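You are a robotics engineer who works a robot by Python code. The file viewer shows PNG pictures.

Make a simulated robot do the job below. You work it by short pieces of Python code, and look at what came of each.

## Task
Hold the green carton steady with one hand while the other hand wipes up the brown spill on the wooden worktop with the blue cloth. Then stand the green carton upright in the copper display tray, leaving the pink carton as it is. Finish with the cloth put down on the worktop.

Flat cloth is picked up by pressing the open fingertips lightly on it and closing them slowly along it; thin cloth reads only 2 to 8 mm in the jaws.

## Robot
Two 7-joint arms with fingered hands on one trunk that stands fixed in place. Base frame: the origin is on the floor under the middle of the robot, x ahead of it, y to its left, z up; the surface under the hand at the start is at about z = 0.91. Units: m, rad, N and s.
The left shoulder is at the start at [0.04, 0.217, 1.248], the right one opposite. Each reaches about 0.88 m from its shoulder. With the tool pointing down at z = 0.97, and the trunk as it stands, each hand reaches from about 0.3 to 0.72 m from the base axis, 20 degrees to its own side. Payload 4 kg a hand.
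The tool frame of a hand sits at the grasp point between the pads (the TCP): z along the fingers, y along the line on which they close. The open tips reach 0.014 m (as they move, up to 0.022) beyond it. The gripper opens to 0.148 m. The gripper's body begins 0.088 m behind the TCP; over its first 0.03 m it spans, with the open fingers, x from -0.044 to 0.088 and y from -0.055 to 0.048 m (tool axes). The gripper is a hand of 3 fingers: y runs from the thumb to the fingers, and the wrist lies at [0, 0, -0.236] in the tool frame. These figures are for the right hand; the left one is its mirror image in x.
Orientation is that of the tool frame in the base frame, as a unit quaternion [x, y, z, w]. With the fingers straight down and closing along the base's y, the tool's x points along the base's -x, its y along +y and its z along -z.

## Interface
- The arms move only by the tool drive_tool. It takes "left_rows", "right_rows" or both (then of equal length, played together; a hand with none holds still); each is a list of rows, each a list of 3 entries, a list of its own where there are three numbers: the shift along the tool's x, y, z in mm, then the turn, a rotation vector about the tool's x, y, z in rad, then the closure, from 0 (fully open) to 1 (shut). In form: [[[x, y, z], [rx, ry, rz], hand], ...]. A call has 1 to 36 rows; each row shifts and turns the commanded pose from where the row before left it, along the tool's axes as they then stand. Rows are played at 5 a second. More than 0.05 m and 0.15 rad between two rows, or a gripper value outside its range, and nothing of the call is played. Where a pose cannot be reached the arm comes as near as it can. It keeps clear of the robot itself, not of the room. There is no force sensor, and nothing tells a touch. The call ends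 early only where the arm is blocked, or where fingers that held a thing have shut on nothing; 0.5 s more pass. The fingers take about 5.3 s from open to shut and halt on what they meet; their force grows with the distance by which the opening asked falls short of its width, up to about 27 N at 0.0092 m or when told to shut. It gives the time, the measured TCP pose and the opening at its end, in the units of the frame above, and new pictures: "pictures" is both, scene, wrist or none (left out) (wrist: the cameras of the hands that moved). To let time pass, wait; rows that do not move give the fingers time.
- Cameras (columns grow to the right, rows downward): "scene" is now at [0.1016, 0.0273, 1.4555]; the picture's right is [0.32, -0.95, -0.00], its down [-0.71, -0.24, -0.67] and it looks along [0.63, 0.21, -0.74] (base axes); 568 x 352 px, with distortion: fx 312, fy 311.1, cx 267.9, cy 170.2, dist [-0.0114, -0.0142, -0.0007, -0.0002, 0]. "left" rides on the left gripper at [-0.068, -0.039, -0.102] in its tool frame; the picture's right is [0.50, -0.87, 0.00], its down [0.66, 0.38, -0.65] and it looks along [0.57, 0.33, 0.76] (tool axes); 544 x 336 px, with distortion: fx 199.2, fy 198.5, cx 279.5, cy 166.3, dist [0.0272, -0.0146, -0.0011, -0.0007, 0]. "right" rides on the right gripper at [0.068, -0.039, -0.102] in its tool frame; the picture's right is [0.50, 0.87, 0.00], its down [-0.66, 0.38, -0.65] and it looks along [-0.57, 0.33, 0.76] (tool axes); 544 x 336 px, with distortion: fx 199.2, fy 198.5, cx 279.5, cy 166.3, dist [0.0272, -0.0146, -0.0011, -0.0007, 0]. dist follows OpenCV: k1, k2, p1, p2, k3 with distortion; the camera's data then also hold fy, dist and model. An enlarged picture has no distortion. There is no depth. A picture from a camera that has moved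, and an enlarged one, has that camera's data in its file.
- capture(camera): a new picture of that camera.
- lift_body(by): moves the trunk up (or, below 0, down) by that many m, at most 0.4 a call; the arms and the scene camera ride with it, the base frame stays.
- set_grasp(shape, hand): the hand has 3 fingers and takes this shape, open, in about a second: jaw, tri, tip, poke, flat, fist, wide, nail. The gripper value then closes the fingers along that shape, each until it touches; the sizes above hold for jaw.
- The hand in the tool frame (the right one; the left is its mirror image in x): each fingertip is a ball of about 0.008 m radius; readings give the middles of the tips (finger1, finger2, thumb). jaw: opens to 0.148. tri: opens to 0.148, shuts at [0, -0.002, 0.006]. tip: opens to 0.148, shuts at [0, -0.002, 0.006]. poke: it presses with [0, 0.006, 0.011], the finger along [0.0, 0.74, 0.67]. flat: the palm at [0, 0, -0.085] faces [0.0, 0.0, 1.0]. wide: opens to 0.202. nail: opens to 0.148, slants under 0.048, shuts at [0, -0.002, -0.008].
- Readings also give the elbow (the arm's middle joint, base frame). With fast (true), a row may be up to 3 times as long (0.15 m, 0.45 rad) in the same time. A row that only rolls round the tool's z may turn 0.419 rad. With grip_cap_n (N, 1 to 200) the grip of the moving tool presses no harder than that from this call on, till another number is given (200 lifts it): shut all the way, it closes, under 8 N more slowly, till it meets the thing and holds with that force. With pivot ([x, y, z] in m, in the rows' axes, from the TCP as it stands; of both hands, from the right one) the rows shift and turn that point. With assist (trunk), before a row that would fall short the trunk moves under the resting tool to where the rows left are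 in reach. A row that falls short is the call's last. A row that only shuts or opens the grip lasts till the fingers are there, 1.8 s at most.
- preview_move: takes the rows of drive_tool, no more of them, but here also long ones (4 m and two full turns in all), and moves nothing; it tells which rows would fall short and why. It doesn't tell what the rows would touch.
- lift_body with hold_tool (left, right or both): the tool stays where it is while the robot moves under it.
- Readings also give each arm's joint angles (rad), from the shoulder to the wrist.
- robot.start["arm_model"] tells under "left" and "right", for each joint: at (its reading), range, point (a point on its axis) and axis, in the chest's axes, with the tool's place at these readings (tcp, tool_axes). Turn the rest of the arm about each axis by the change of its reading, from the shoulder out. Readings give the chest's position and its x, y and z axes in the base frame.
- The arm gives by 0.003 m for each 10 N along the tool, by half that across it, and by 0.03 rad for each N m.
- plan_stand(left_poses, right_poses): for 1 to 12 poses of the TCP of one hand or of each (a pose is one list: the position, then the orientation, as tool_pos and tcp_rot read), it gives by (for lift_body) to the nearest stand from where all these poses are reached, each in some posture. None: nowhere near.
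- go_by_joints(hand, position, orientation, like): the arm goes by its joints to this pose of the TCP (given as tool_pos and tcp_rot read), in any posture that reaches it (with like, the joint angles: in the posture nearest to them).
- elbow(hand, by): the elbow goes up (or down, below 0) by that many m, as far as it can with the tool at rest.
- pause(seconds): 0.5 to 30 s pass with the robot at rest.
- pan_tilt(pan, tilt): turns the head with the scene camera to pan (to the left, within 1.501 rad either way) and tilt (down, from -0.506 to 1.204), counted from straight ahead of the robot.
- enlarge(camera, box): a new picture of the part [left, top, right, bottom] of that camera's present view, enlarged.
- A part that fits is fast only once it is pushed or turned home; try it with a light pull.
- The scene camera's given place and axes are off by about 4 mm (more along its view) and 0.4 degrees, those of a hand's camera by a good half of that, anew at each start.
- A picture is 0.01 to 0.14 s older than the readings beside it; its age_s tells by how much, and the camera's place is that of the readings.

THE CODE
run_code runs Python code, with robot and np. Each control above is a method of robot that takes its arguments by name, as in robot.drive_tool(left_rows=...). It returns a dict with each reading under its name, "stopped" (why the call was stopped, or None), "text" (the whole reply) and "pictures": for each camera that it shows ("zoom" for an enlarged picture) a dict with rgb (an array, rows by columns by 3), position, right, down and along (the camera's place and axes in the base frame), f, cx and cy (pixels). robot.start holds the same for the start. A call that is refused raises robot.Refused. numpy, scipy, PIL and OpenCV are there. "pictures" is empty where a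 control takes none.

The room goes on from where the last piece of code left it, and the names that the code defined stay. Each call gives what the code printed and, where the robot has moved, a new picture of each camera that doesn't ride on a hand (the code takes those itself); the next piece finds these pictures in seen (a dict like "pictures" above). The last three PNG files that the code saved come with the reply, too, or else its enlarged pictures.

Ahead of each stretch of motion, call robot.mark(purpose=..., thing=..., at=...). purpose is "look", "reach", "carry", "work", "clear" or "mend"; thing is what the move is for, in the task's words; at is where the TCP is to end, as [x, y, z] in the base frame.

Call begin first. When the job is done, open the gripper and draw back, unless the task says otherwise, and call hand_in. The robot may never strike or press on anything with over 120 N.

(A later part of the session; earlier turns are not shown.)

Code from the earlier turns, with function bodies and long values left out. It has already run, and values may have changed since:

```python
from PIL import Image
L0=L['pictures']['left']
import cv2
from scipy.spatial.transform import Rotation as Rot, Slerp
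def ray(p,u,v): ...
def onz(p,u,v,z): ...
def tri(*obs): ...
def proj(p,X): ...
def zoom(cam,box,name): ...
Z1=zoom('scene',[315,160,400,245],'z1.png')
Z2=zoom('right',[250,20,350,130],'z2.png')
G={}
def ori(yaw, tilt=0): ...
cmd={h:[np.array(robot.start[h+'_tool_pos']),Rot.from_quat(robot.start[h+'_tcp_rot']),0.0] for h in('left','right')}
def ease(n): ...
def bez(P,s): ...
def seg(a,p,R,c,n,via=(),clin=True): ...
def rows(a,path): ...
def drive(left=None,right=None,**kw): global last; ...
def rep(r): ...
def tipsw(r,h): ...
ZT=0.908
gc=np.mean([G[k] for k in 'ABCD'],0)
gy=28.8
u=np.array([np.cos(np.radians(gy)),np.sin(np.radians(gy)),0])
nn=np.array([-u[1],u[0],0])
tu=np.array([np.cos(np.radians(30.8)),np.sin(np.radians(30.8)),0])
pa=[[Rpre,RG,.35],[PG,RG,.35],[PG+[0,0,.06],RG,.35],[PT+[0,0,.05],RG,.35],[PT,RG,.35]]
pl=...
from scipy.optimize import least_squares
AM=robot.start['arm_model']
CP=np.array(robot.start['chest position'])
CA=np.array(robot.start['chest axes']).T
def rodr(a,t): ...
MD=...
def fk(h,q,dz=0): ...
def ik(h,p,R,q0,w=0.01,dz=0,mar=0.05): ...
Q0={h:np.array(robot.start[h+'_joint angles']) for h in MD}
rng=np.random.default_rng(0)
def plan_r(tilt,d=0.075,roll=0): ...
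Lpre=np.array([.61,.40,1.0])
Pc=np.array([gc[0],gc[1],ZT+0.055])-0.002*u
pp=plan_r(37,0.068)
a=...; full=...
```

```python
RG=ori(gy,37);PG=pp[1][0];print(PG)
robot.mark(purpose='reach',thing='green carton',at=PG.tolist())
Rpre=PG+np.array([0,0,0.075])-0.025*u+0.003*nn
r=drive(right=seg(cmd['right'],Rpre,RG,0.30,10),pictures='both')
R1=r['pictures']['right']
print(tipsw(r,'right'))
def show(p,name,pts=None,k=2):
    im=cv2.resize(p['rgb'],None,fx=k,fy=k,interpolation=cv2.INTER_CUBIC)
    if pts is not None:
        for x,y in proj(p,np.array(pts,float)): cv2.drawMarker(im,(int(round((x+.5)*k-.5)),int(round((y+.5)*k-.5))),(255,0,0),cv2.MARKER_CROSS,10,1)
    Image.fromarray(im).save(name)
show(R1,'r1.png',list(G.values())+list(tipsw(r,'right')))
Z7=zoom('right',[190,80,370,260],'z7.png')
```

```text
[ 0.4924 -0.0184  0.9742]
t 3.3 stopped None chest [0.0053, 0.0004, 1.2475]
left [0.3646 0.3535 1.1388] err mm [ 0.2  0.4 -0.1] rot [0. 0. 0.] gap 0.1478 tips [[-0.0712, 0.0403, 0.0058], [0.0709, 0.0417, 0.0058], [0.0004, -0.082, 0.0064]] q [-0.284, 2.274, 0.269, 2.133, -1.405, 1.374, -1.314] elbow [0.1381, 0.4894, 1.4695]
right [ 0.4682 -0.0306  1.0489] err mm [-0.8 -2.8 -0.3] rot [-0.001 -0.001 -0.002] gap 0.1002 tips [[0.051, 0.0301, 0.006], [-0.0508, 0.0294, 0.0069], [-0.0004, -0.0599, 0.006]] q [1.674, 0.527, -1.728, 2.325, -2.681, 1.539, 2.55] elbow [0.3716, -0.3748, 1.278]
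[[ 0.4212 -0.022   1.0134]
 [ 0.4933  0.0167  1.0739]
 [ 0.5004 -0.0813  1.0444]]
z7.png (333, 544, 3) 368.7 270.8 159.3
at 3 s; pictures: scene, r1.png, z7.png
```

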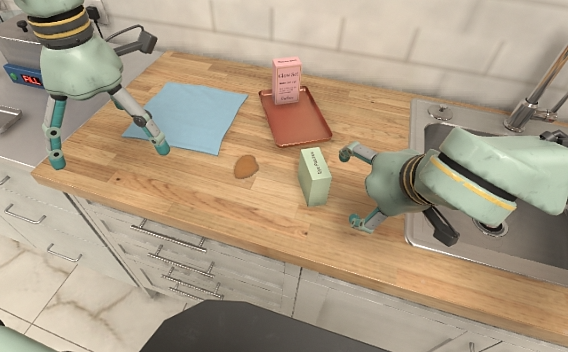

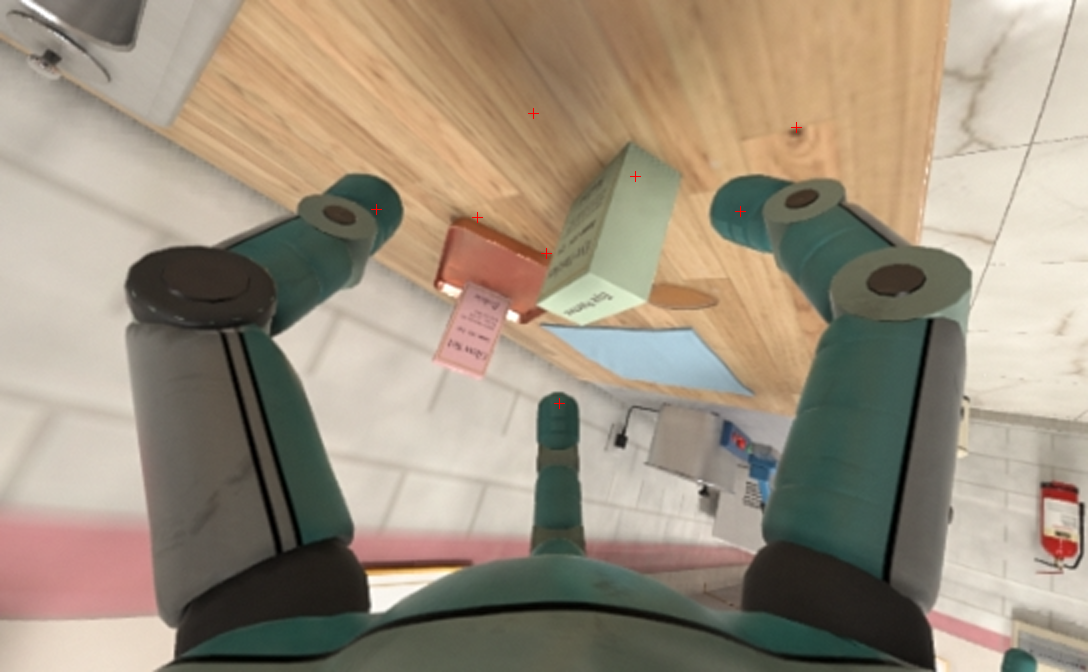

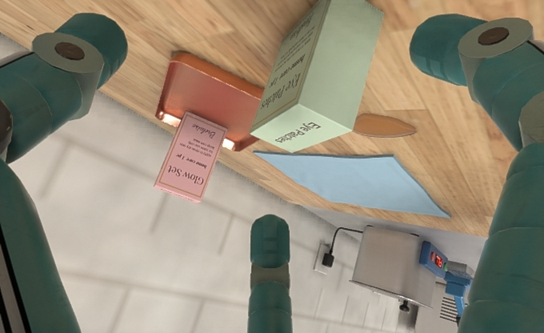

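```python
a0=[np.array(robot.start['right_tool_pos']),Rot.from_quat(robot.start['right_tcp_rot']),0.]
for p,R,c in seg(a0,Rpre,RG,.3,10):
    rr=.082-.074*c;print(p+R.apply([rr*.866,rr*.5,.006]))
Z8=zoom('scene',[275,135,360,220],'z8.png')
Z9=zoom('right',[255,60,355,170],'z9.png')
```

```text
[ 0.4415 -0.0013  1.1261]
[ 0.4395 -0.0037  1.1174]
[ 0.4357 -0.0067  1.1039]
[ 0.4312 -0.0099  1.087 ]
[ 0.4269 -0.013   1.0685]
[ 0.4234 -0.0156  1.0502]
[ 0.4211 -0.0175  1.0343]
[ 0.4201 -0.0187  1.0221]
[ 0.4202 -0.0195  1.0149]
[ 0.4215 -0.0198  1.0132]
z8.png (351, 568, 3) 1282.5 79.6 145.0
z9.png (333, 544, 3) 605.0 194.7 321.3
at 3 s; pictures: z8.png, z9.png
```

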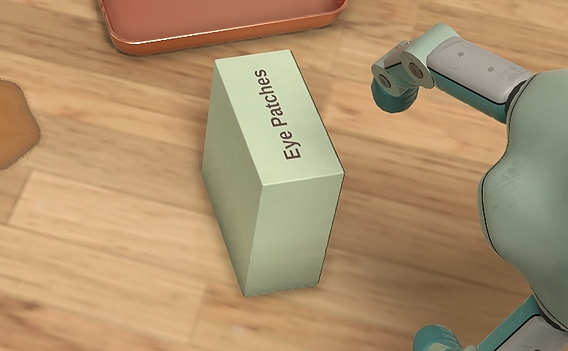

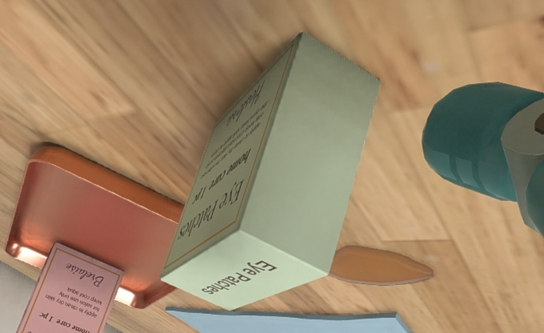

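```python
G0=dict(G);G={}
for n,a,b in [('A',(215,60),(233,310)),('B',(290,50),(161,277)),('C',(345,173),(240,230)),('D',(263,185),(329,274)),('Cb',(318,286),(302,32)),('Db',(244,296),(381,81))]:
    G[n],e=tri((Z8,*a),(Z9,*b));print(n,G[n],e)
for a,b in ['AB','BC','CD','DA']: print(a,b,np.linalg.norm(G[a]-G[b]),np.degrees(np.arctan2(*(G[a]-G[b])[[1,0]])))
print('knot2',tri((Z2,472,74),(R1,796/2-.25,131/2-.25)),tri((Z1,72,302),(Z2,472,74),(R1,796/2-.25,131/2-.25)))
c=robot.capture(camera='scene');S1=c['pictures']['scene']
show(S1,'s1.png',list(G.values())+list(tipsw(r,'right'))+list(tipsw(r,'left')),3)
```

```text
A [0.5663 0.1103 0.9996] [0.0005, 0.0005]
B [0.5873 0.0756 0.9986] [0.001, 0.001]
C [0.5134 0.0335 0.9987] [0.0008, 0.0008]
D [0.494  0.0684 0.9984] [0.0007, 0.0007]
Cb [0.5145 0.0339 0.9076] [0.0013, 0.0013]
Db [0.495  0.069  0.9073] [0.0005, 0.0005]
A B 0.04051354979712415 121.2130206500251
B C 0.08510869227249375 29.69617889192545
C D 0.039945622793563666 -61.047639915101165
D A 0.08352806508953228 -149.92969086115042
knot2 (array([0.4307, 0.0521, 0.9101]), [0.0004, 0.0004]) (array([0.4313, 0.0561, 0.9052]), [0.0014, 0.0021, 0.0007])
at 3 s; pictures: s1.png
```

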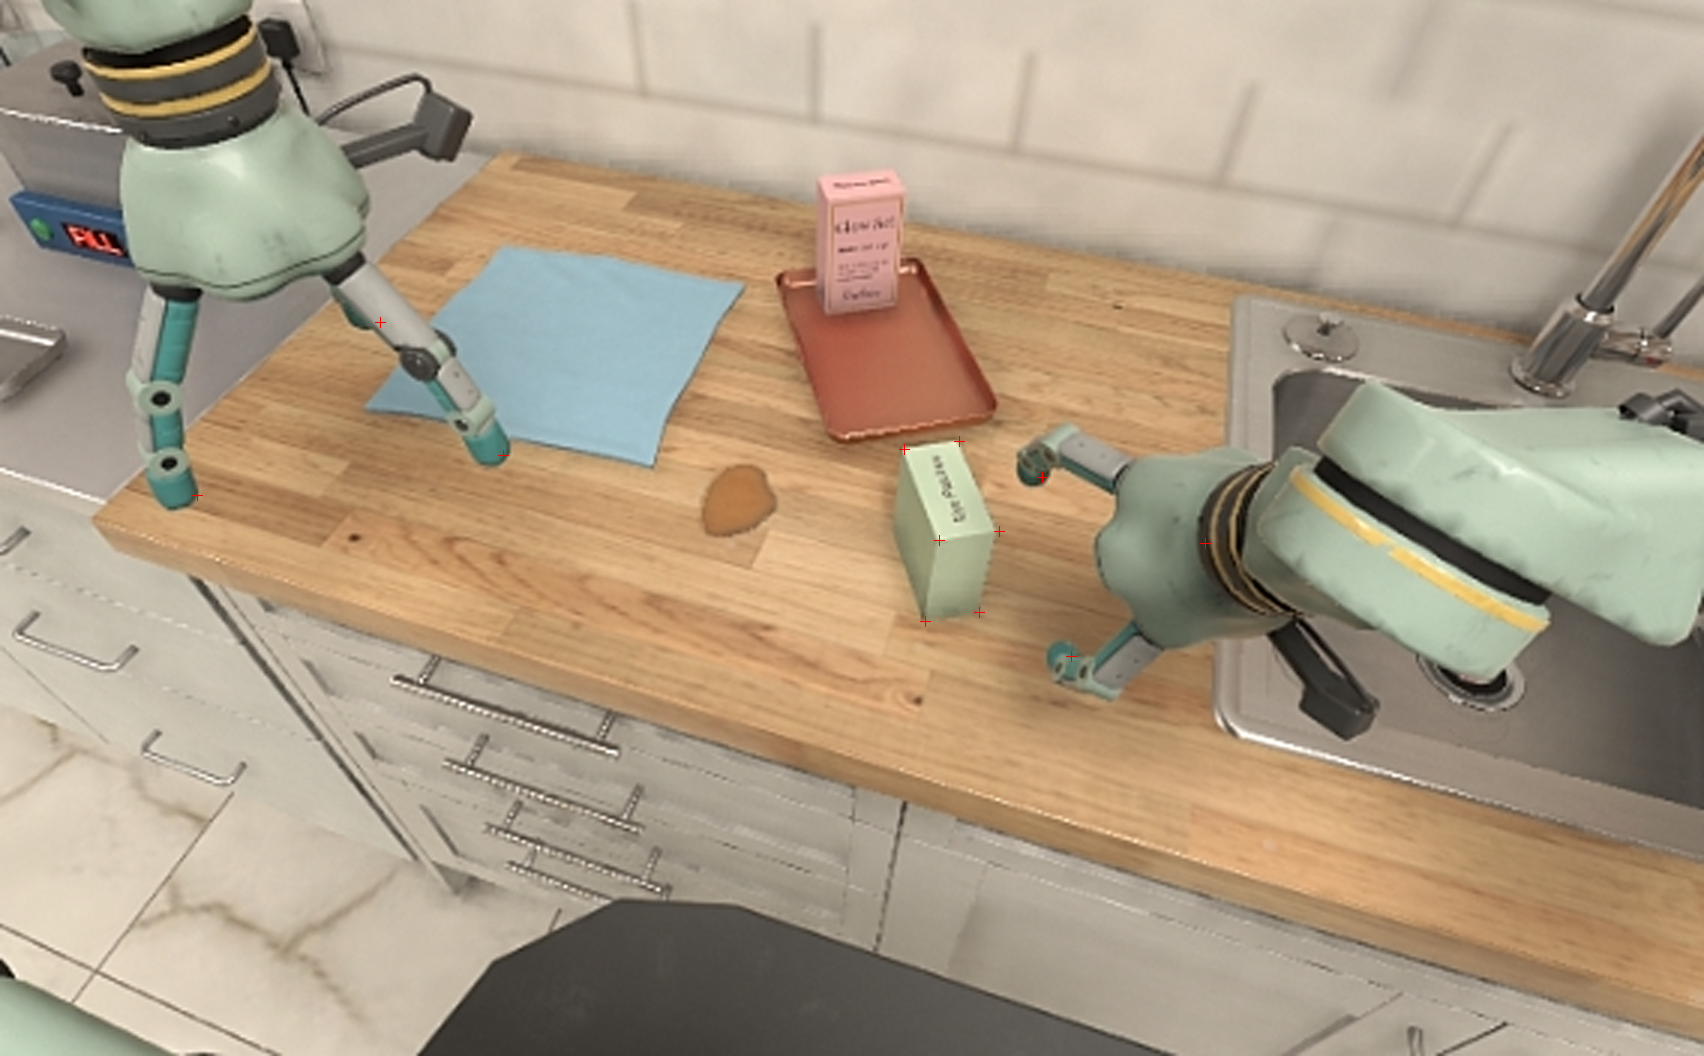

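```python
ZT=0.910
top=[onz(Z9,*b,ZT+.0905) for b in[(233,310),(161,277),(240,230),(329,274)]];bot=[onz(Z9,*b,ZT) for b in[(302,32),(381,81)]]
print(np.array(top),np.array(bot))
gy=29.7;u=np.array([np.cos(np.radians(gy)),np.sin(np.radians(gy)),0]);nn=np.array([-u[1],u[0],0])
gc=(np.mean(bot,0)+np.mean(top[2:],0))/2+0.0425*u;print(gc)
cmd['right'][0]=np.array(r['right_tool_pos'])
RG=ori(gy,39)
Pc=np.array([gc[0],gc[1],ZT+0.054])-0.001*u
PG=Pc-RG.apply([0,-0.0095,0.006]);print(PG)
Rpre=PG+np.array([0,0,0.05])-0.018*u+0.004*nn
robot.mark(purpose='reach',thing='green carton',at=PG.tolist())
path=seg(cmd['right'],Rpre,RG,0.30,6,via=[Rpre+[0,0,.035]-.01*u])
print(robot.preview_move(right_rows=rows(cmd['right'],path+[[PG,RG,.3]]))['text'])
r=drive(right=path,pictures='both')
R2=r['pictures']['right']
def box(c,u,z0):
    n=np.array([-u[1],u[0],0]);return [np.array([c[0],c[1],z0+h])+a*.0425*u+b*.02*n for h in(0,.0905) for a in(-1,1) for b in(-1,1)]
show(R2,'r2.png',box(gc,u,ZT)+list(tipsw(r,'right')))
show(r['pictures']['scene'],'s2.png',box(gc,u,ZT)+list(tipsw(r,'right')),3)
```

```text
[[0.5656 0.1087 1.0005]
 [0.5851 0.0725 1.0005]
 [0.5121 0.0311 1.0005]
 [0.4925 0.0649 1.0005]] [[0.5143 0.0325 0.91  ]
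 [0.494  0.0666 0.91  ]]
[0.5401 0.0698 0.9552]
[0.5313 0.0757 0.9687]
every row is in reach
right fingertips at the last pose, as now bent (base frame): [[0.486, 0.085, 0.933], [0.554, 0.124, 0.997], [0.565, 0.026, 0.965]]
t 5.1 stopped None chest [0.0055, 0.002, 1.2465]
left [0.3643 0.3529 1.139 ] err mm [-0.1 -0.2  0.1] rot [0. 0. 0.] gap 0.1478 tips [[-0.0712, 0.0403, 0.0058], [0.0709, 0.0417, 0.0058], [0.0004, -0.082, 0.0064]] q [-0.281, 2.276, 0.272, 2.135, -1.401, 1.375, -1.312] elbow [0.137, 0.4906, 1.4747]
right [0.5148 0.0712 1.0206] err mm [1.1 0.9 1.9] rot [-0.004 -0.001 -0.003] gap 0.1002 tips [[0.051, 0.0301, 0.006], [-0.0508, 0.0294, 0.0069], [-0.0004, -0.0599, 0.006]] q [1.59, 0.25, -1.733, 2.004, -2.733, 1.484, 2.546] elbow [0.4, -0.2772, 1.2482]
at 5 s; pictures: scene, r2.png, s2.png
```

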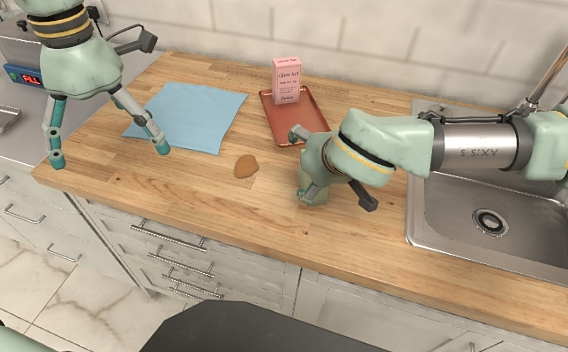

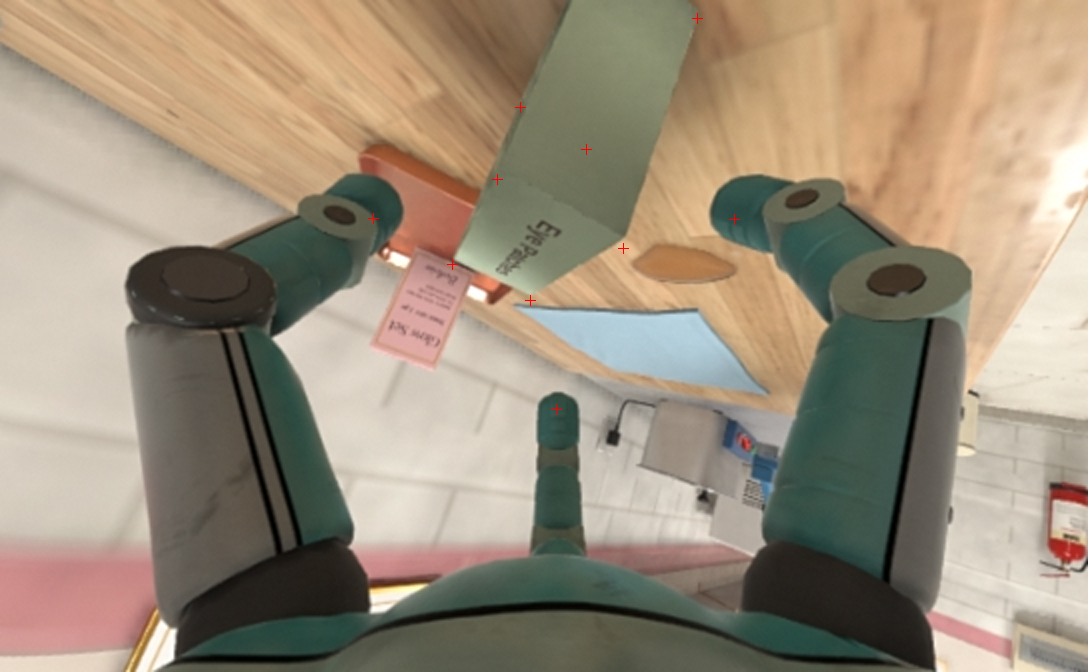

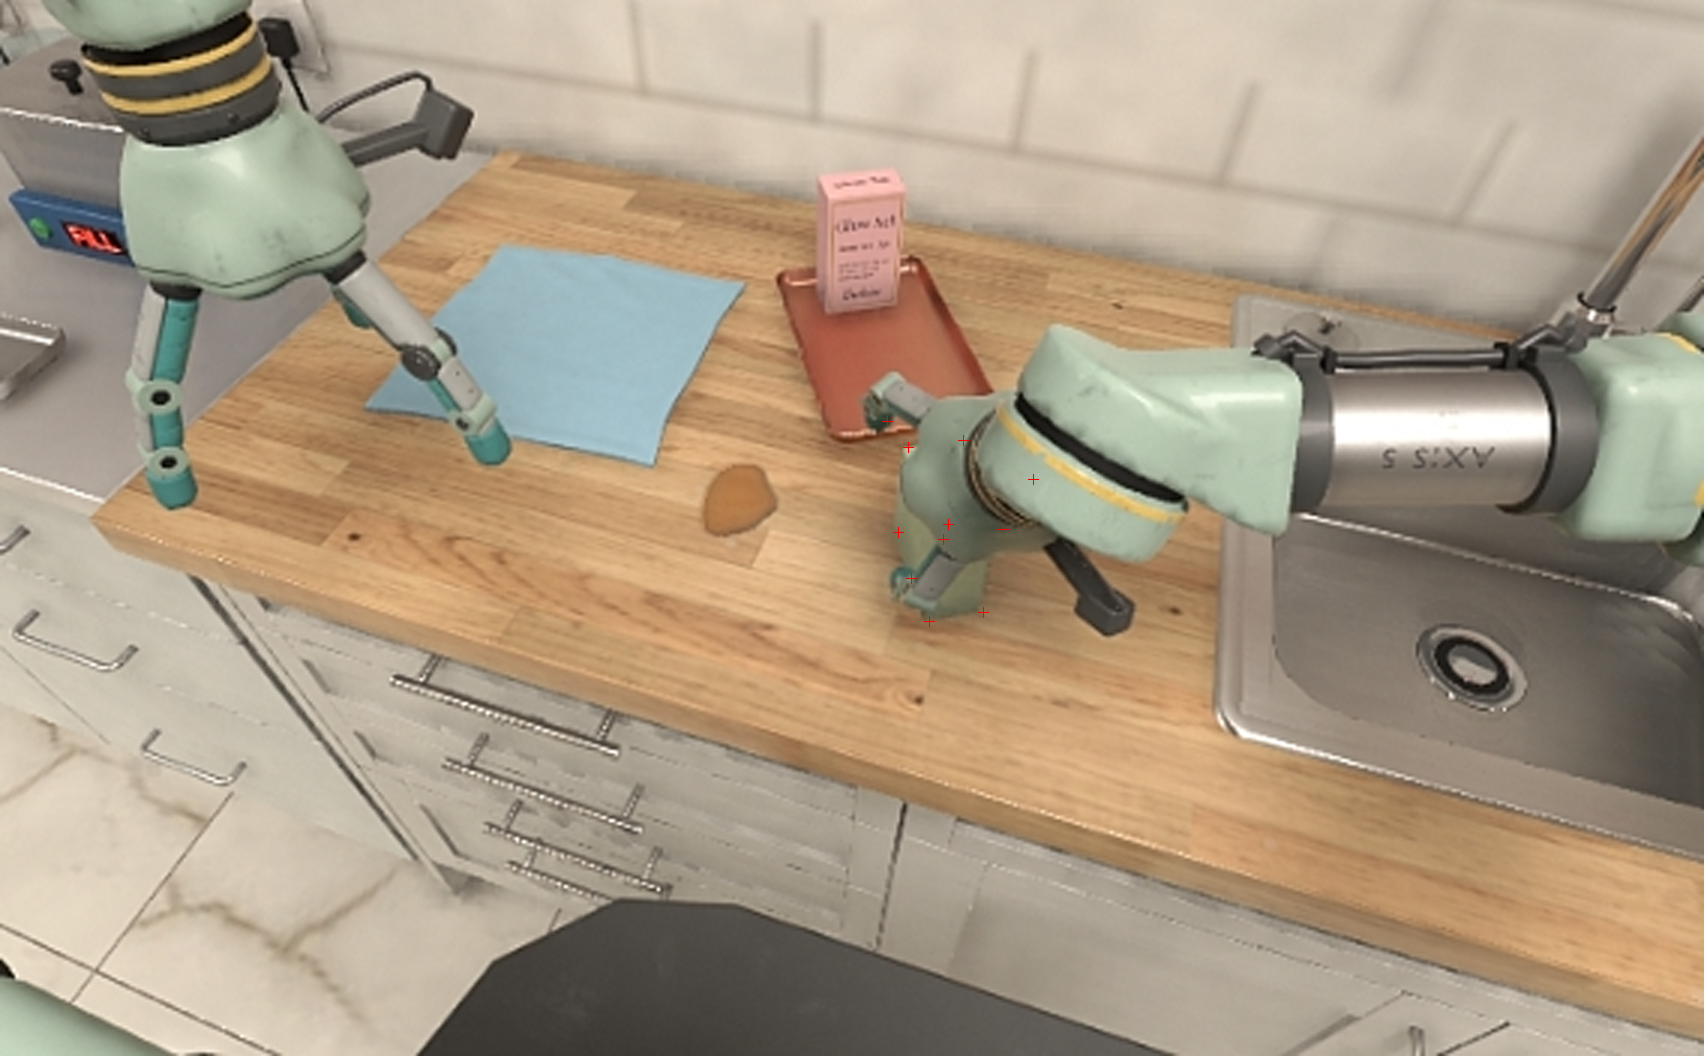

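```python
cmd['right'][0]=cmd['right'][0]+np.array([.0006,.0012,.0007])
print([onz(R2,x/2-.25,y/2-.25,ZT+.0905) for x,y in[(627,236),(497,172),(453,261),(532,293)]])
robot.mark(purpose='reach',thing='green carton',at=PG.tolist())
p1=seg(cmd['right'],PG+0.002*nn,RG,0.38,5)
p2=seg(p1[-1],PG,RG,0.58,5)
r=drive(right=p1+p2+[[PG,RG,1.0]],grip_cap_n=10,pictures='both')
R3=r['pictures']['right']
print(tipsw(r,'right'));print(r['text'])
show(R3,'r3.png',box(gc,u,ZT)+list(tipsw(r,'right')))
Z=zoom('scene',[260,125,380,235],'z.png')
```

```text
[array([0.4889, 0.0602, 1.0005]), array([0.5111, 0.0292, 1.0005]), array([0.5832, 0.071 , 1.0005]), array([0.5593, 0.1004, 1.0005])]
t 8.9 stopped None chest [0.0047, 0.0031, 1.2472]
left [0.3643 0.3528 1.1389] err mm [-0.1 -0.3  0. ] rot [0. 0. 0.] gap 0.1478 tips [[-0.0712, 0.0403, 0.0058], [0.0709, 0.0417, 0.0058], [0.0004, -0.082, 0.0064]] q [-0.283, 2.276, 0.272, 2.136, -1.403, 1.374, -1.311] elbow [0.1375, 0.4909, 1.4721]
right [0.5304 0.0751 0.9682] err mm [-0.9 -0.6 -0.5] rot [-0.007  0.    -0.004] gap 0.0502 tips [[0.0223, 0.0167, 0.0045], [-0.0234, 0.0164, 0.0049], [-0.0005, -0.035, 0.0057]] q [1.489, 0.232, -1.782, 1.902, -2.806, 1.396, 2.553] elbow [0.4014, -0.2705, 1.2132]
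[[0.5096 0.0824 0.9506]
 [0.5408 0.0999 0.979 ]
 [0.5511 0.0466 0.9643]]
time_s: 8.9
left_tool_pos: [0.3643, 0.3528, 1.1389]
left_tcp_rot: [0.0, 1.0, 0.0, 0.0]
left_finger_gap: 0.1478
left_shape: jaw
left_fingertips: [[-0.0712, 0.0403, 0.0058], [0.0709, 0.0417, 0.0058], [0.0004, -0.082, 0.0064]]
left_joint angles: [-0.283, 2.276, 0.272, 2.136, -1.403, 1.374, -1.311]
left_elbow: [0.1375, 0.4909, 1.4721]
right_tool_pos: [0.5304, 0.0751, 0.9682]
right_tcp_rot: [-0.241, 0.912, 0.082, 0.322]
right_finger_gap: 0.0502
right_shape: jaw
right_fingertips: [[0.0223, 0.0167, 0.0045], [-0.0234, 0.0164, 0.0049], [-0.0005, -0.035, 0.0057]]
right_joint angles: [1.489, 0.232, -1.782, 1.902, -2.806, 1.396, 2.553]
right_elbow: [0.4014, -0.2705, 1.2132]
right joints allow a turn about the tool's z of: [0.524, -6.283]
trunk travel left (down, up): [-0.418, 0.088]
chest position: [0.0047, 0.0031, 1.2472]
chest axes: [[1.0, 0.0, -0.0038], [0.0, 1.0, -0.0015], [0.0038, 0.0015, 1.0]]
head pan, tilt: [0.325, 0.836]
z.png (351, 568, 3) 990.1 118.1 143.9
at 9 s; pictures: scene, r3.png, z.png
```

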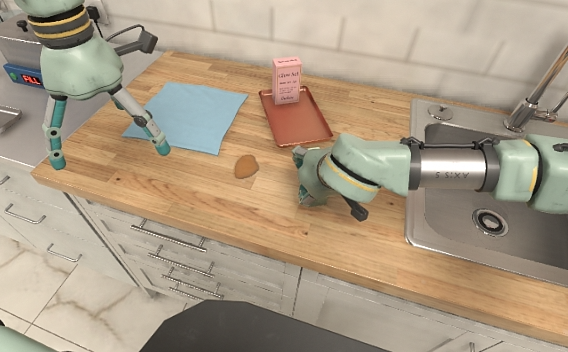

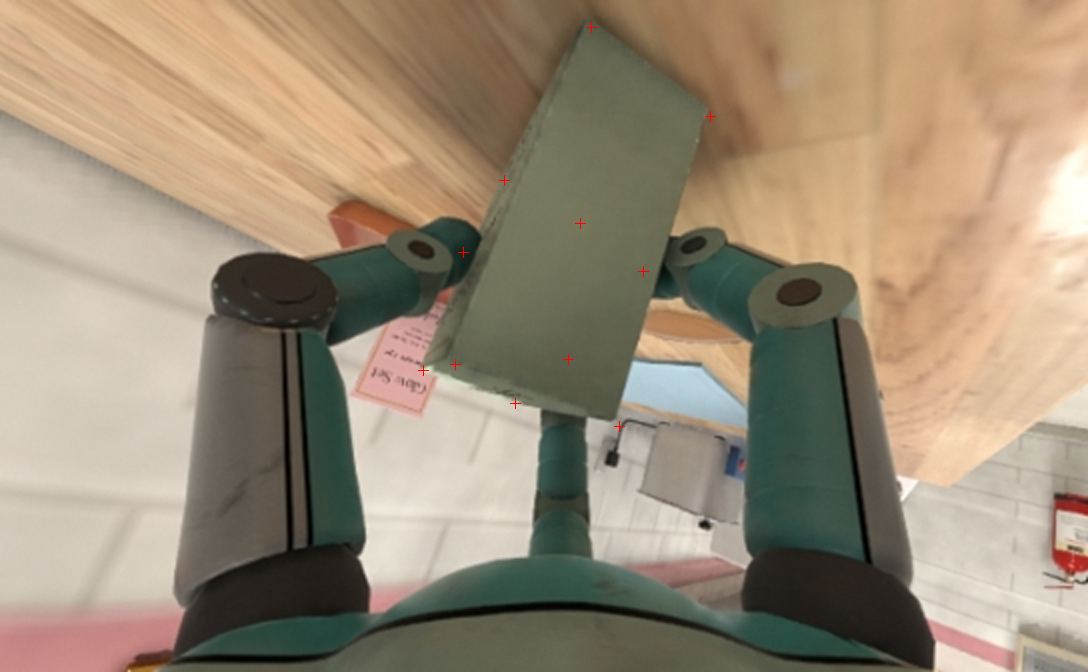

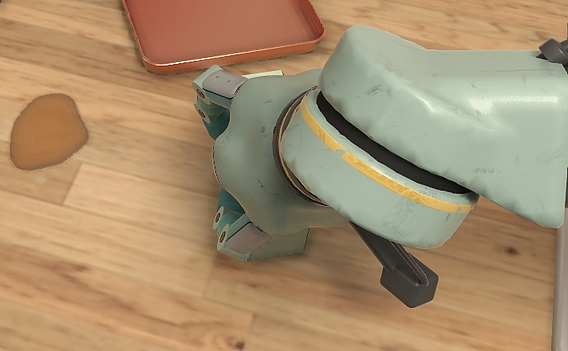

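```python
tl=np.array(r['left_fingertips'])
for zz in (1.06,1.08,1.10):
  for seed in ([1.26,.63,-1.14,.8,-2.54,1.91,-2.59],[1.38,.66,-1.47,.8,-2.21,1.75,-2.49]):
    ql,e=ik('left',np.array([.605,.40,zz]),ori(-30),np.array(seed),w=.002)
    lo=[];hi=[]
    for s in np.linspace(0,1,41):
        p,R,P,_=fk('left',Q0['left']*(1-s)+ql*s);T=p+tl@R.T;lo.append((T[:,2].min()-.008,p[2]));hi.append(T[:,1].max())
    print(zz,np.round(ql,2),round(e,4),np.min(lo,0),max(hi))
print([onz(Z7,*x,ZT+.003) for x in[(254,152),(394,156),(450,216)]])
```

```text
1.06 [ 1.52  0.73 -1.27  0.99 -2.54  2.22 -2.64] 0.0 [0.9541 0.986 ] 0.6022885777543736
1.06 [ 1.65  0.74 -1.56  0.99 -2.24  2.03 -2.52] 0.0 [0.9391 0.9731] 0.5859178468637479
1.08 [ 1.57  0.72 -1.29  0.98 -2.54  2.26 -2.67] 0.0 [0.9625 0.9949] 0.6021110483865435
1.08 [ 1.69  0.73 -1.58  0.98 -2.24  2.07 -2.55] 0.0 [0.9472 0.9821] 0.5854928983975691
1.1 [ 1.62  0.71 -1.32  0.96 -2.54  2.3  -2.7 ] 0.0 [0.9696 1.0028] 0.6022619382076446
1.1 [ 1.74  0.72 -1.6   0.96 -2.24  2.11 -2.58] 0.0 [0.9545 0.9898] 0.5853675839701694
[array([0.84  , 0.3431, 0.913 ]), array([0.5703, 0.317 , 0.913 ]), array([0.5568, 0.5863, 0.913 ])]
at 9 s; pictures: none, as the robot has not moved
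```

```python
Lpre=np.array([.61,.402,1.05])
ql,e=ik('left',Lpre,ori(-30),np.array([1.26,.63,-1.14,.8,-2.54,1.91,-2.59]),w=.002);print(ql)
robot.mark(purpose='reach',thing='blue cloth',at=[.622,.405,.927])
try:
    r=robot.go_by_joints(hand='left',position=Lpre.tolist(),orientation=ori(-30).as_quat().tolist(),like=ql.tolist())
    cmd['left']=[Lpre.copy(),ori(-30),0.];rep(r)
    L1=robot.capture(camera='left')['pictures']['left'];show(L1,'l1.png',list(tipsw(r,'left'))+[[.57,.315,.913],[.556,.584,.913]])
except robot.Refused as ex: print(ex)
```

```text
[ 1.5072  0.7105 -1.2589  0.954  -2.5448  2.1979 -2.653 ]
t 13.9 stopped None chest [0.0067, 0.0013, 1.2471]
left [0.6104 0.4013 1.0507] err mm [ 0.4 -0.7  0.7] rot [0.    0.    0.004] gap 0.1478 tips [[-0.0712, 0.0403, 0.0058], [0.0709, 0.0417, 0.0058], [0.0004, -0.082, 0.0064]] q [1.517, 0.731, -1.272, 1.007, -2.527, 2.203, -2.618] elbow [0.3304, 0.4393, 1.2403]
right [0.5304 0.0753 0.9685] err mm [-0.9 -0.4 -0.2] rot [-0.007  0.    -0.004] gap 0.0505 tips [[0.0232, 0.014, 0.0033], [-0.0229, 0.0141, 0.0041], [-0.0001, -0.0359, 0.0058]] q [1.492, 0.232, -1.782, 1.908, -2.806, 1.401, 2.555] elbow [0.3993, -0.2733, 1.2106]
at 14 s; pictures: scene, l1.png
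```

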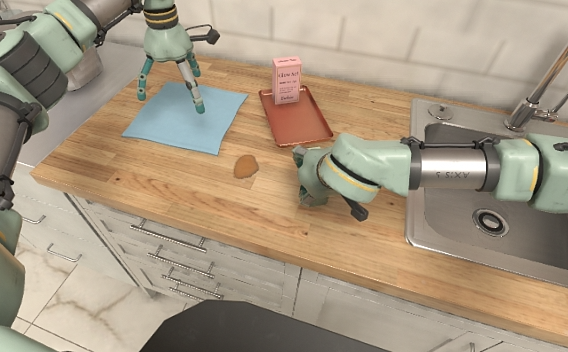

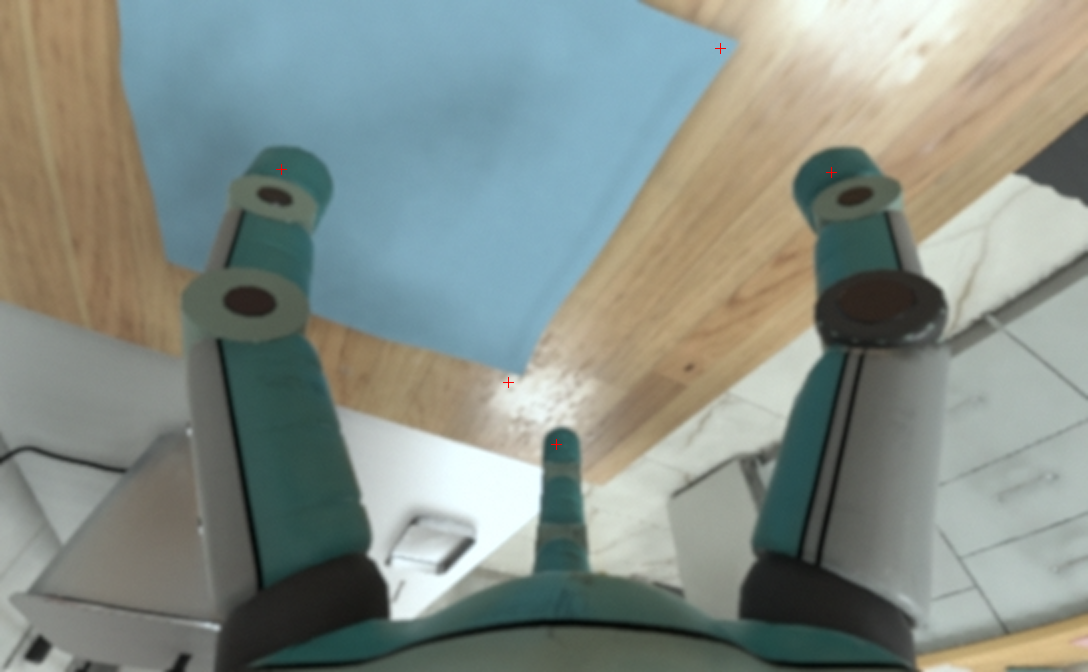

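```python
print([onz(L1,x/2-.25,y/2-.25,ZT+.003) for x,y in[(740,42),(524,376),(168,262)]])
print('knot3',tri((L1,689/2-.25,367/2-.25),(L0,366/2-.25,145/2-.25)),'corner',tri((L1,524/2-.25,376/2-.25),(L0,139/2-.25,40/2-.25)))
RL=ori(-30);Lg=np.array([.622,.402,.925])
p1=seg(cmd['left'],Lg+[0,0,.008],RL,.28,8);p2=seg(p1[-1],Lg,RL,.28,3)
print(robot.preview_move(left_rows=rows(cmd['left'],p1+p2))['text'])
r=drive(left=p1+p2,pictures='wrist')
L2=r['pictures']['left'];show(L2,'l2.png')
Z=zoom('scene',[145,95,245,175],'z.png')
```

```text
[array([0.5636, 0.3085, 0.913 ]), array([0.5472, 0.5698, 0.913 ]), array([0.8055, 0.5901, 0.913 ])]
knot3 (array([0.4257, 0.4932, 0.9068]), [0.0001, 0.0001]) corner (array([0.5473, 0.5693, 0.9131]), [0.0003, 0.0003])
every row is in reach
left fingertips at the last pose, as now bent (base frame): [[0.704, 0.402, 0.919], [0.581, 0.473, 0.919], [0.581, 0.331, 0.919]]
t 16.7 stopped None chest [0.0064, 0.0018, 1.2472]
left [0.6232 0.4031 0.9273] err mm [1.2 1.1 2.3] rot [ 0.001 -0.002  0.008] gap 0.089 tips [[-0.0426, 0.0242, 0.006], [0.0434, 0.0255, 0.0061], [-0.0005, -0.0531, 0.0053]] q [1.339, 0.665, -1.325, 0.857, -2.36, 1.84, -2.498] elbow [0.3372, 0.418, 1.1859]
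right [0.5304 0.0752 0.9684] err mm [-0.9 -0.5 -0.3] rot [-0.007  0.    -0.004] gap 0.0506 tips [[0.0232, 0.014, 0.0033], [-0.0229, 0.0141, 0.0041], [-0.0001, -0.0359, 0.0058]] q [1.487, 0.232, -1.784, 1.904, -2.81, 1.398, 2.557] elbow [0.3998, -0.2736, 1.2133]
z.png (351, 568, 3) 1362.2 602.8 329.9
at 17 s; pictures: scene, l2.png, z.png
```

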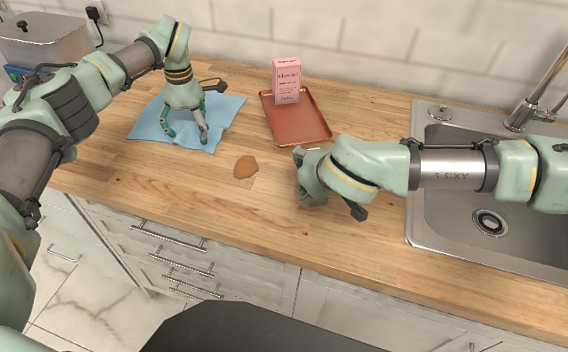

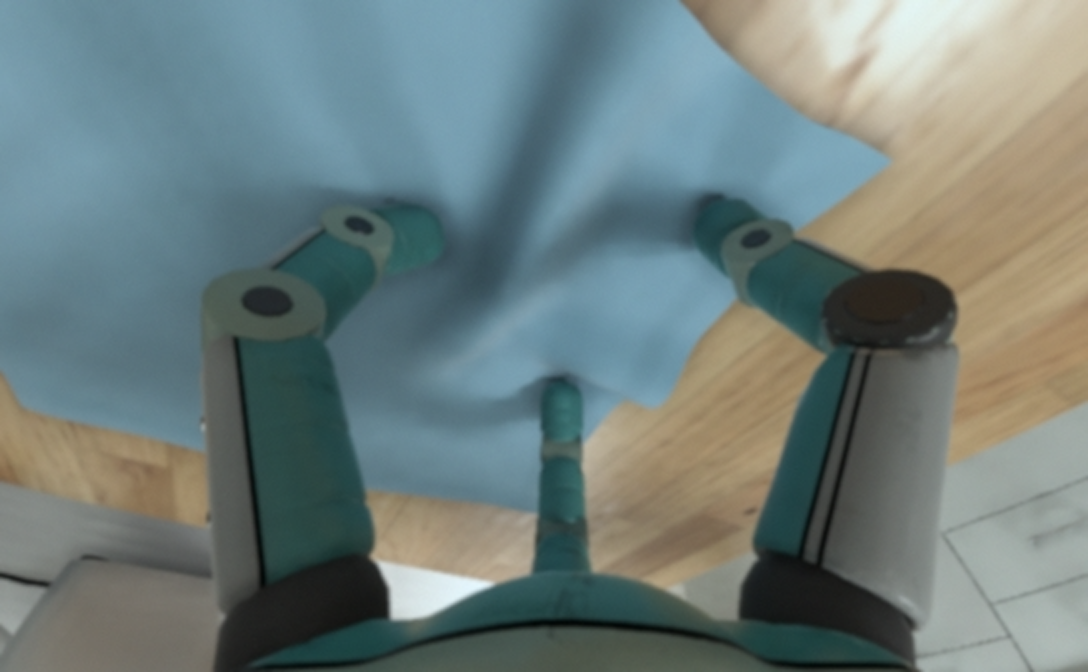

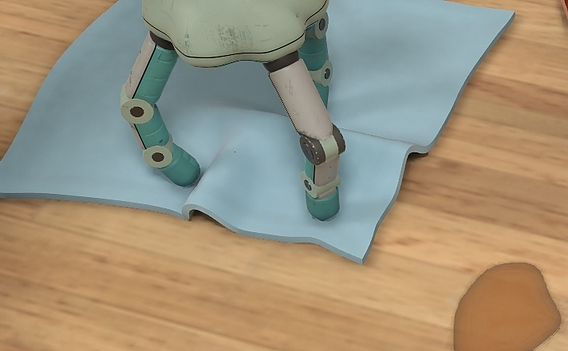

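```python
cs=np.linspace(.36,1,17)
r=drive(left=[[Lg,RL,c] for c in cs],pictures='wrist')
L3=r['pictures']['left'];show(L3,'l3.png')
Z=zoom('scene',[145,95,245,175],'z.png')
```

```text
t 24.4 stopped None chest [0.0068, 0.002, 1.2472]
left [0.6218 0.4019 0.9242] err mm [-0.2 -0.1 -0.8] rot [0.    0.    0.006] gap 0.0203 tips [[-0.0085, 0.0052, 0.0022], [0.009, 0.0046, 0.0023], [-0.0005, -0.0107, 0.0016]] q [1.335, 0.667, -1.325, 0.86, -2.358, 1.838, -2.496] elbow [0.3386, 0.4169, 1.1866]
right [0.5304 0.0752 0.9684] err mm [-0.9 -0.5 -0.3] rot [-0.007  0.    -0.004] gap 0.0506 tips [[0.0232, 0.014, 0.0033], [-0.0229, 0.0141, 0.0041], [-0.0001, -0.0359, 0.0058]] q [1.489, 0.232, -1.785, 1.906, -2.81, 1.4, 2.557] elbow [0.3994, -0.2725, 1.2149]
z.png (351, 568, 3) 1362.2 602.8 329.9
at 24 s; pictures: scene, l3.png, z.png
```

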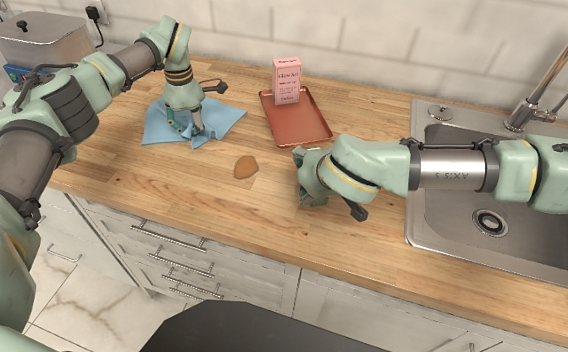

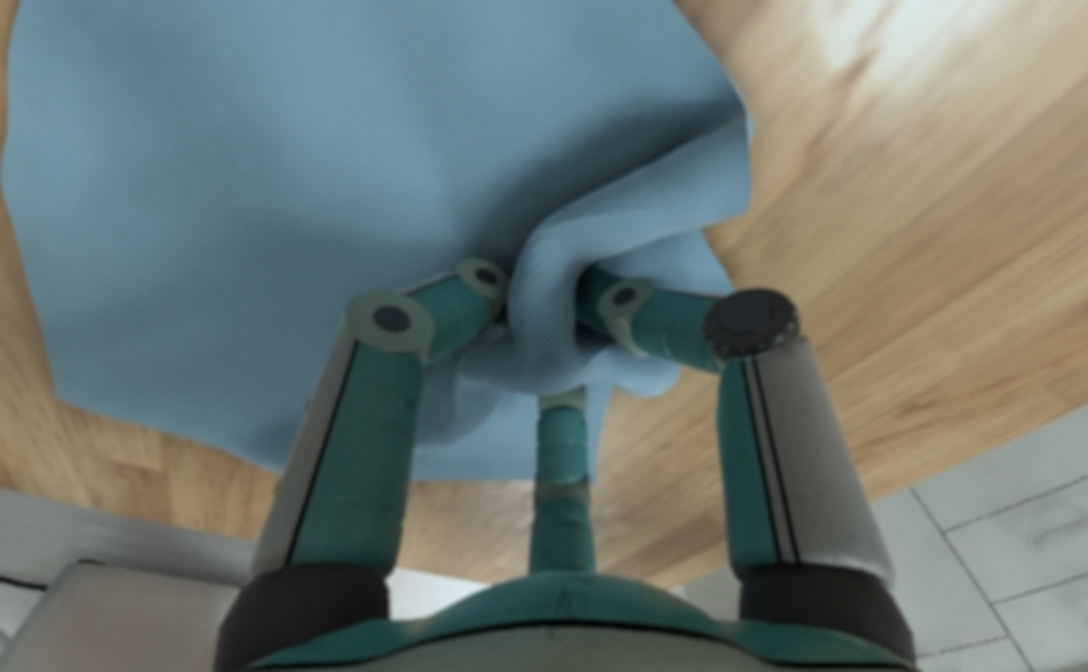

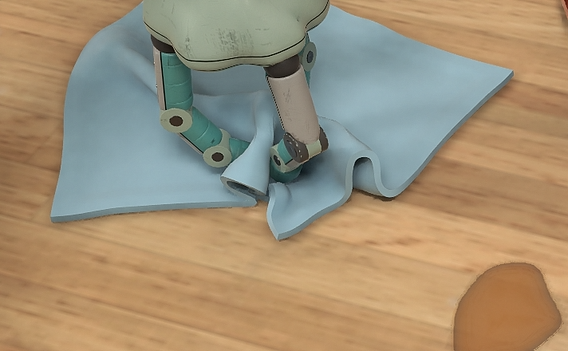

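```python
RW=ori(45);W0=np.array([.555,.305,.94])
robot.mark(purpose='carry',thing='blue cloth',at=W0.tolist())
p1=seg(cmd['left'],W0,RW,1.0,16,via=[[.62,.41,1.09],[.555,.38,1.08]])
print(robot.preview_move(left_rows=rows(cmd['left'],p1))['text'])
r=drive(left=p1,pictures='wrist')
L4=r['pictures']['left'];show(L4,'l4.png')
Z=zoom('scene',[130,75,330,205],'z.png')
```

```text
every row is in reach
left fingertips at the last pose, as now bent (base frame): [[0.558, 0.315, 0.938], [0.545, 0.302, 0.938], [0.563, 0.297, 0.938]]
t 28.8 stopped None chest [0.0062, 0.002, 1.2452]
left [0.5554 0.3068 0.9398] err mm [ 0.4  1.8 -0.2] rot [-0.003  0.003  0.   ] gap 0.0185 tips [[-0.0115, 0.0036, 0.0017], [0.0065, 0.0063, 0.0018], [0.0001, -0.0118, 0.0036]] q [1.22, 0.757, -1.192, 1.459, -2.527, 2.054, -0.836] elbow [0.3105, 0.4465, 1.1609]
right [0.5305 0.0752 0.9684] err mm [-0.8 -0.5 -0.3] rot [-0.007  0.    -0.004] gap 0.0506 tips [[0.0232, 0.014, 0.0033], [-0.0229, 0.0141, 0.0041], [-0.0001, -0.0359, 0.0058]] q [1.492, 0.232, -1.784, 1.906, -2.806, 1.401, 2.555] elbow [0.4002, -0.2715, 1.213]
z.png (351, 568, 3) 837.0 386.1 256.9
at 29 s; pictures: scene, l4.png, z.png
```

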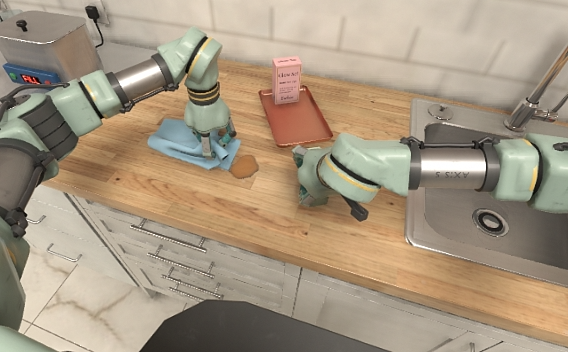

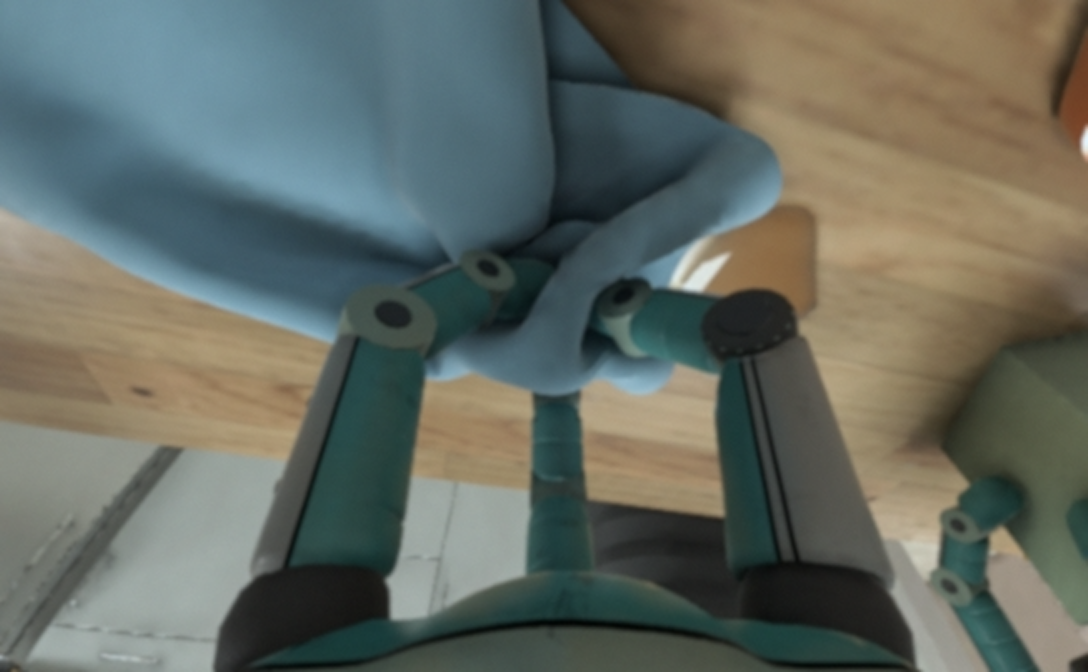

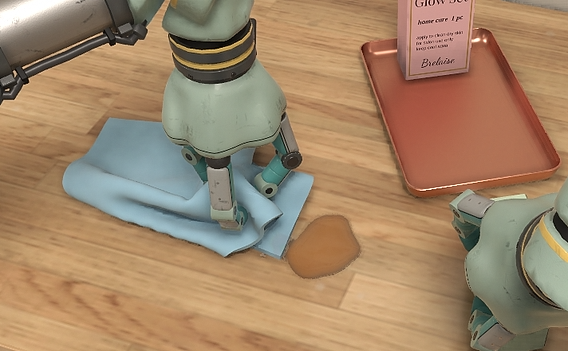

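```python
robot.mark(purpose='work',thing='brown spill',at=[.55,.20,.924])
p1=seg(cmd['left'],np.array([.52,.27,.924]),RW,1.0,5,via=[[.548,.295,.924]])
r=drive(left=p1,pictures='wrist')
L5=r['pictures']['left'];show(L5,'l5.png')
print(L5['position'],L4['position'],L3['position'],L2['position'])
Z=zoom('scene',[130,75,330,205],'z.png')
```

```text
t 30.4 stopped None chest [0.0058, 0.0018, 1.2452]
left [0.5205 0.271  0.927 ] err mm [0.5 1.  3. ] rot [-0.002 -0.001  0.   ] gap 0.0184 tips [[-0.0115, 0.0036, 0.0017], [0.0065, 0.0063, 0.0018], [0.0001, -0.0118, 0.0036]] q [1.157, 0.766, -1.185, 1.646, -2.559, 2.061, -0.674] elbow [0.3019, 0.4498, 1.1435]
right [0.5304 0.0752 0.9684] err mm [-0.9 -0.5 -0.3] rot [-0.007  0.    -0.004] gap 0.0506 tips [[0.0232, 0.014, 0.0033], [-0.0229, 0.0141, 0.0041], [-0.0001, -0.0359, 0.0058]] q [1.491, 0.232, -1.782, 1.904, -2.806, 1.4, 2.555] elbow [0.4002, -0.2715, 1.213]
[0.5973 0.2917 1.0278] [0.6314 0.327  1.0416] [0.6618 0.3352 1.0262] [0.6615 0.3355 1.029 ]
z.png (351, 568, 3) 837.0 386.1 256.9
at 30 s; pictures: scene, l5.png, z.png
```

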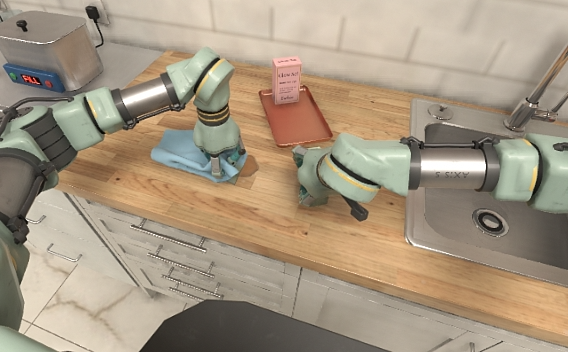

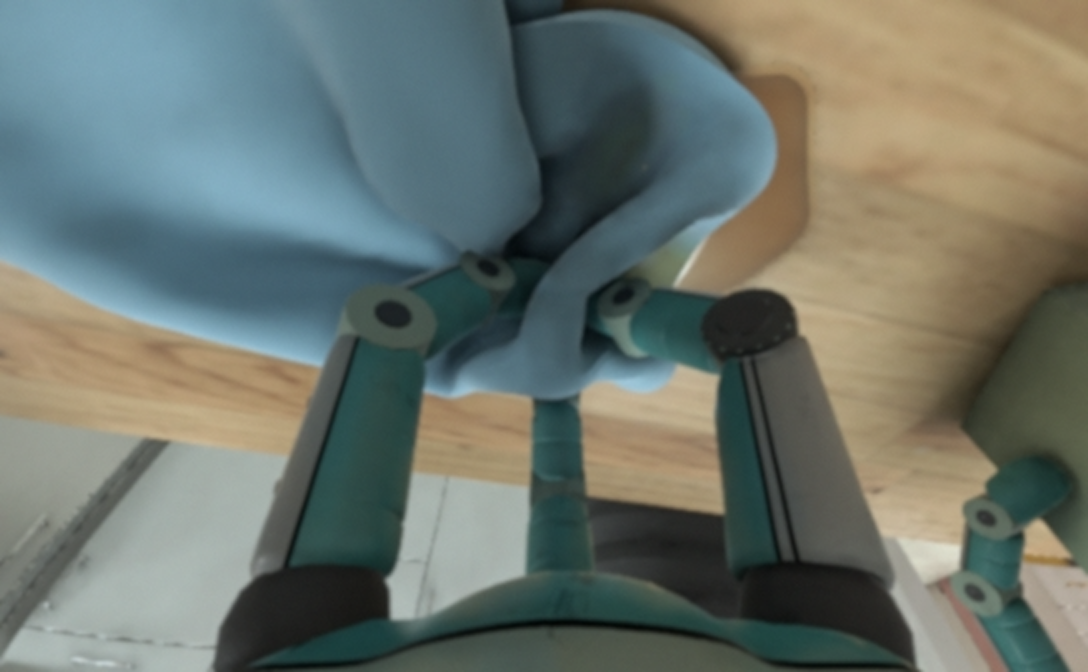

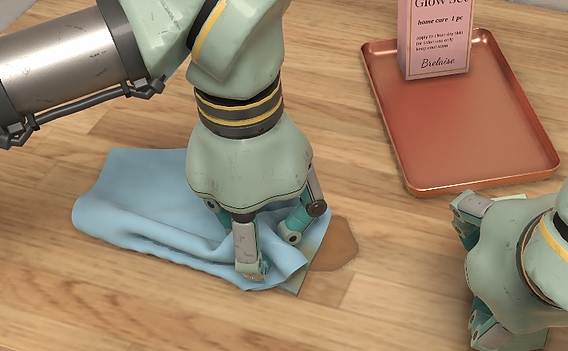

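```python
robot.mark(purpose='work',thing='brown spill',at=[.52,.20,.924])
wp=[(.595,.255),(.515,.243),(.595,.232),(.515,.221),(.582,.21),(.52,.198)]
pa=[];a=cmd['left']
for x,y in wp:
    pa+=seg(a,np.array([x,y,.924]),RW,1.0,5);a=pa[-1]
r=drive(left=pa,pictures='wrist')
L6=r['pictures']['left'];show(L6,'l6.png')
Z=zoom('scene',[150,85,350,215],'z.png')
show(robot.capture(camera='right')['pictures']['right'],'r.png')
```

```text
t 36.8 stopped None chest [0.0069, 0.0011, 1.2478]
left [0.5218 0.1971 0.9254] err mm [ 1.8 -0.9  1.4] rot [-0.    -0.004  0.   ] gap 0.0184 tips [[-0.0115, 0.0036, 0.0017], [0.0065, 0.0063, 0.0018], [0.0001, -0.0118, 0.0036]] q [1.232, 0.637, -1.309, 1.66, -2.512, 2.014, -0.478] elbow [0.3339, 0.4097, 1.1542]
right [0.5304 0.0751 0.9684] err mm [-0.9 -0.6 -0.3] rot [-0.007  0.    -0.004] gap 0.0506 tips [[0.0232, 0.014, 0.0033], [-0.0229, 0.0141, 0.0041], [-0.0001, -0.0359, 0.0058]] q [1.489, 0.23, -1.784, 1.904, -2.806, 1.4, 2.555] elbow [0.4002, -0.2715, 1.213]
z.png (351, 568, 3) 837.6 332.1 229.8
at 37 s; pictures: scene, l6.png, z.png, r.png
```

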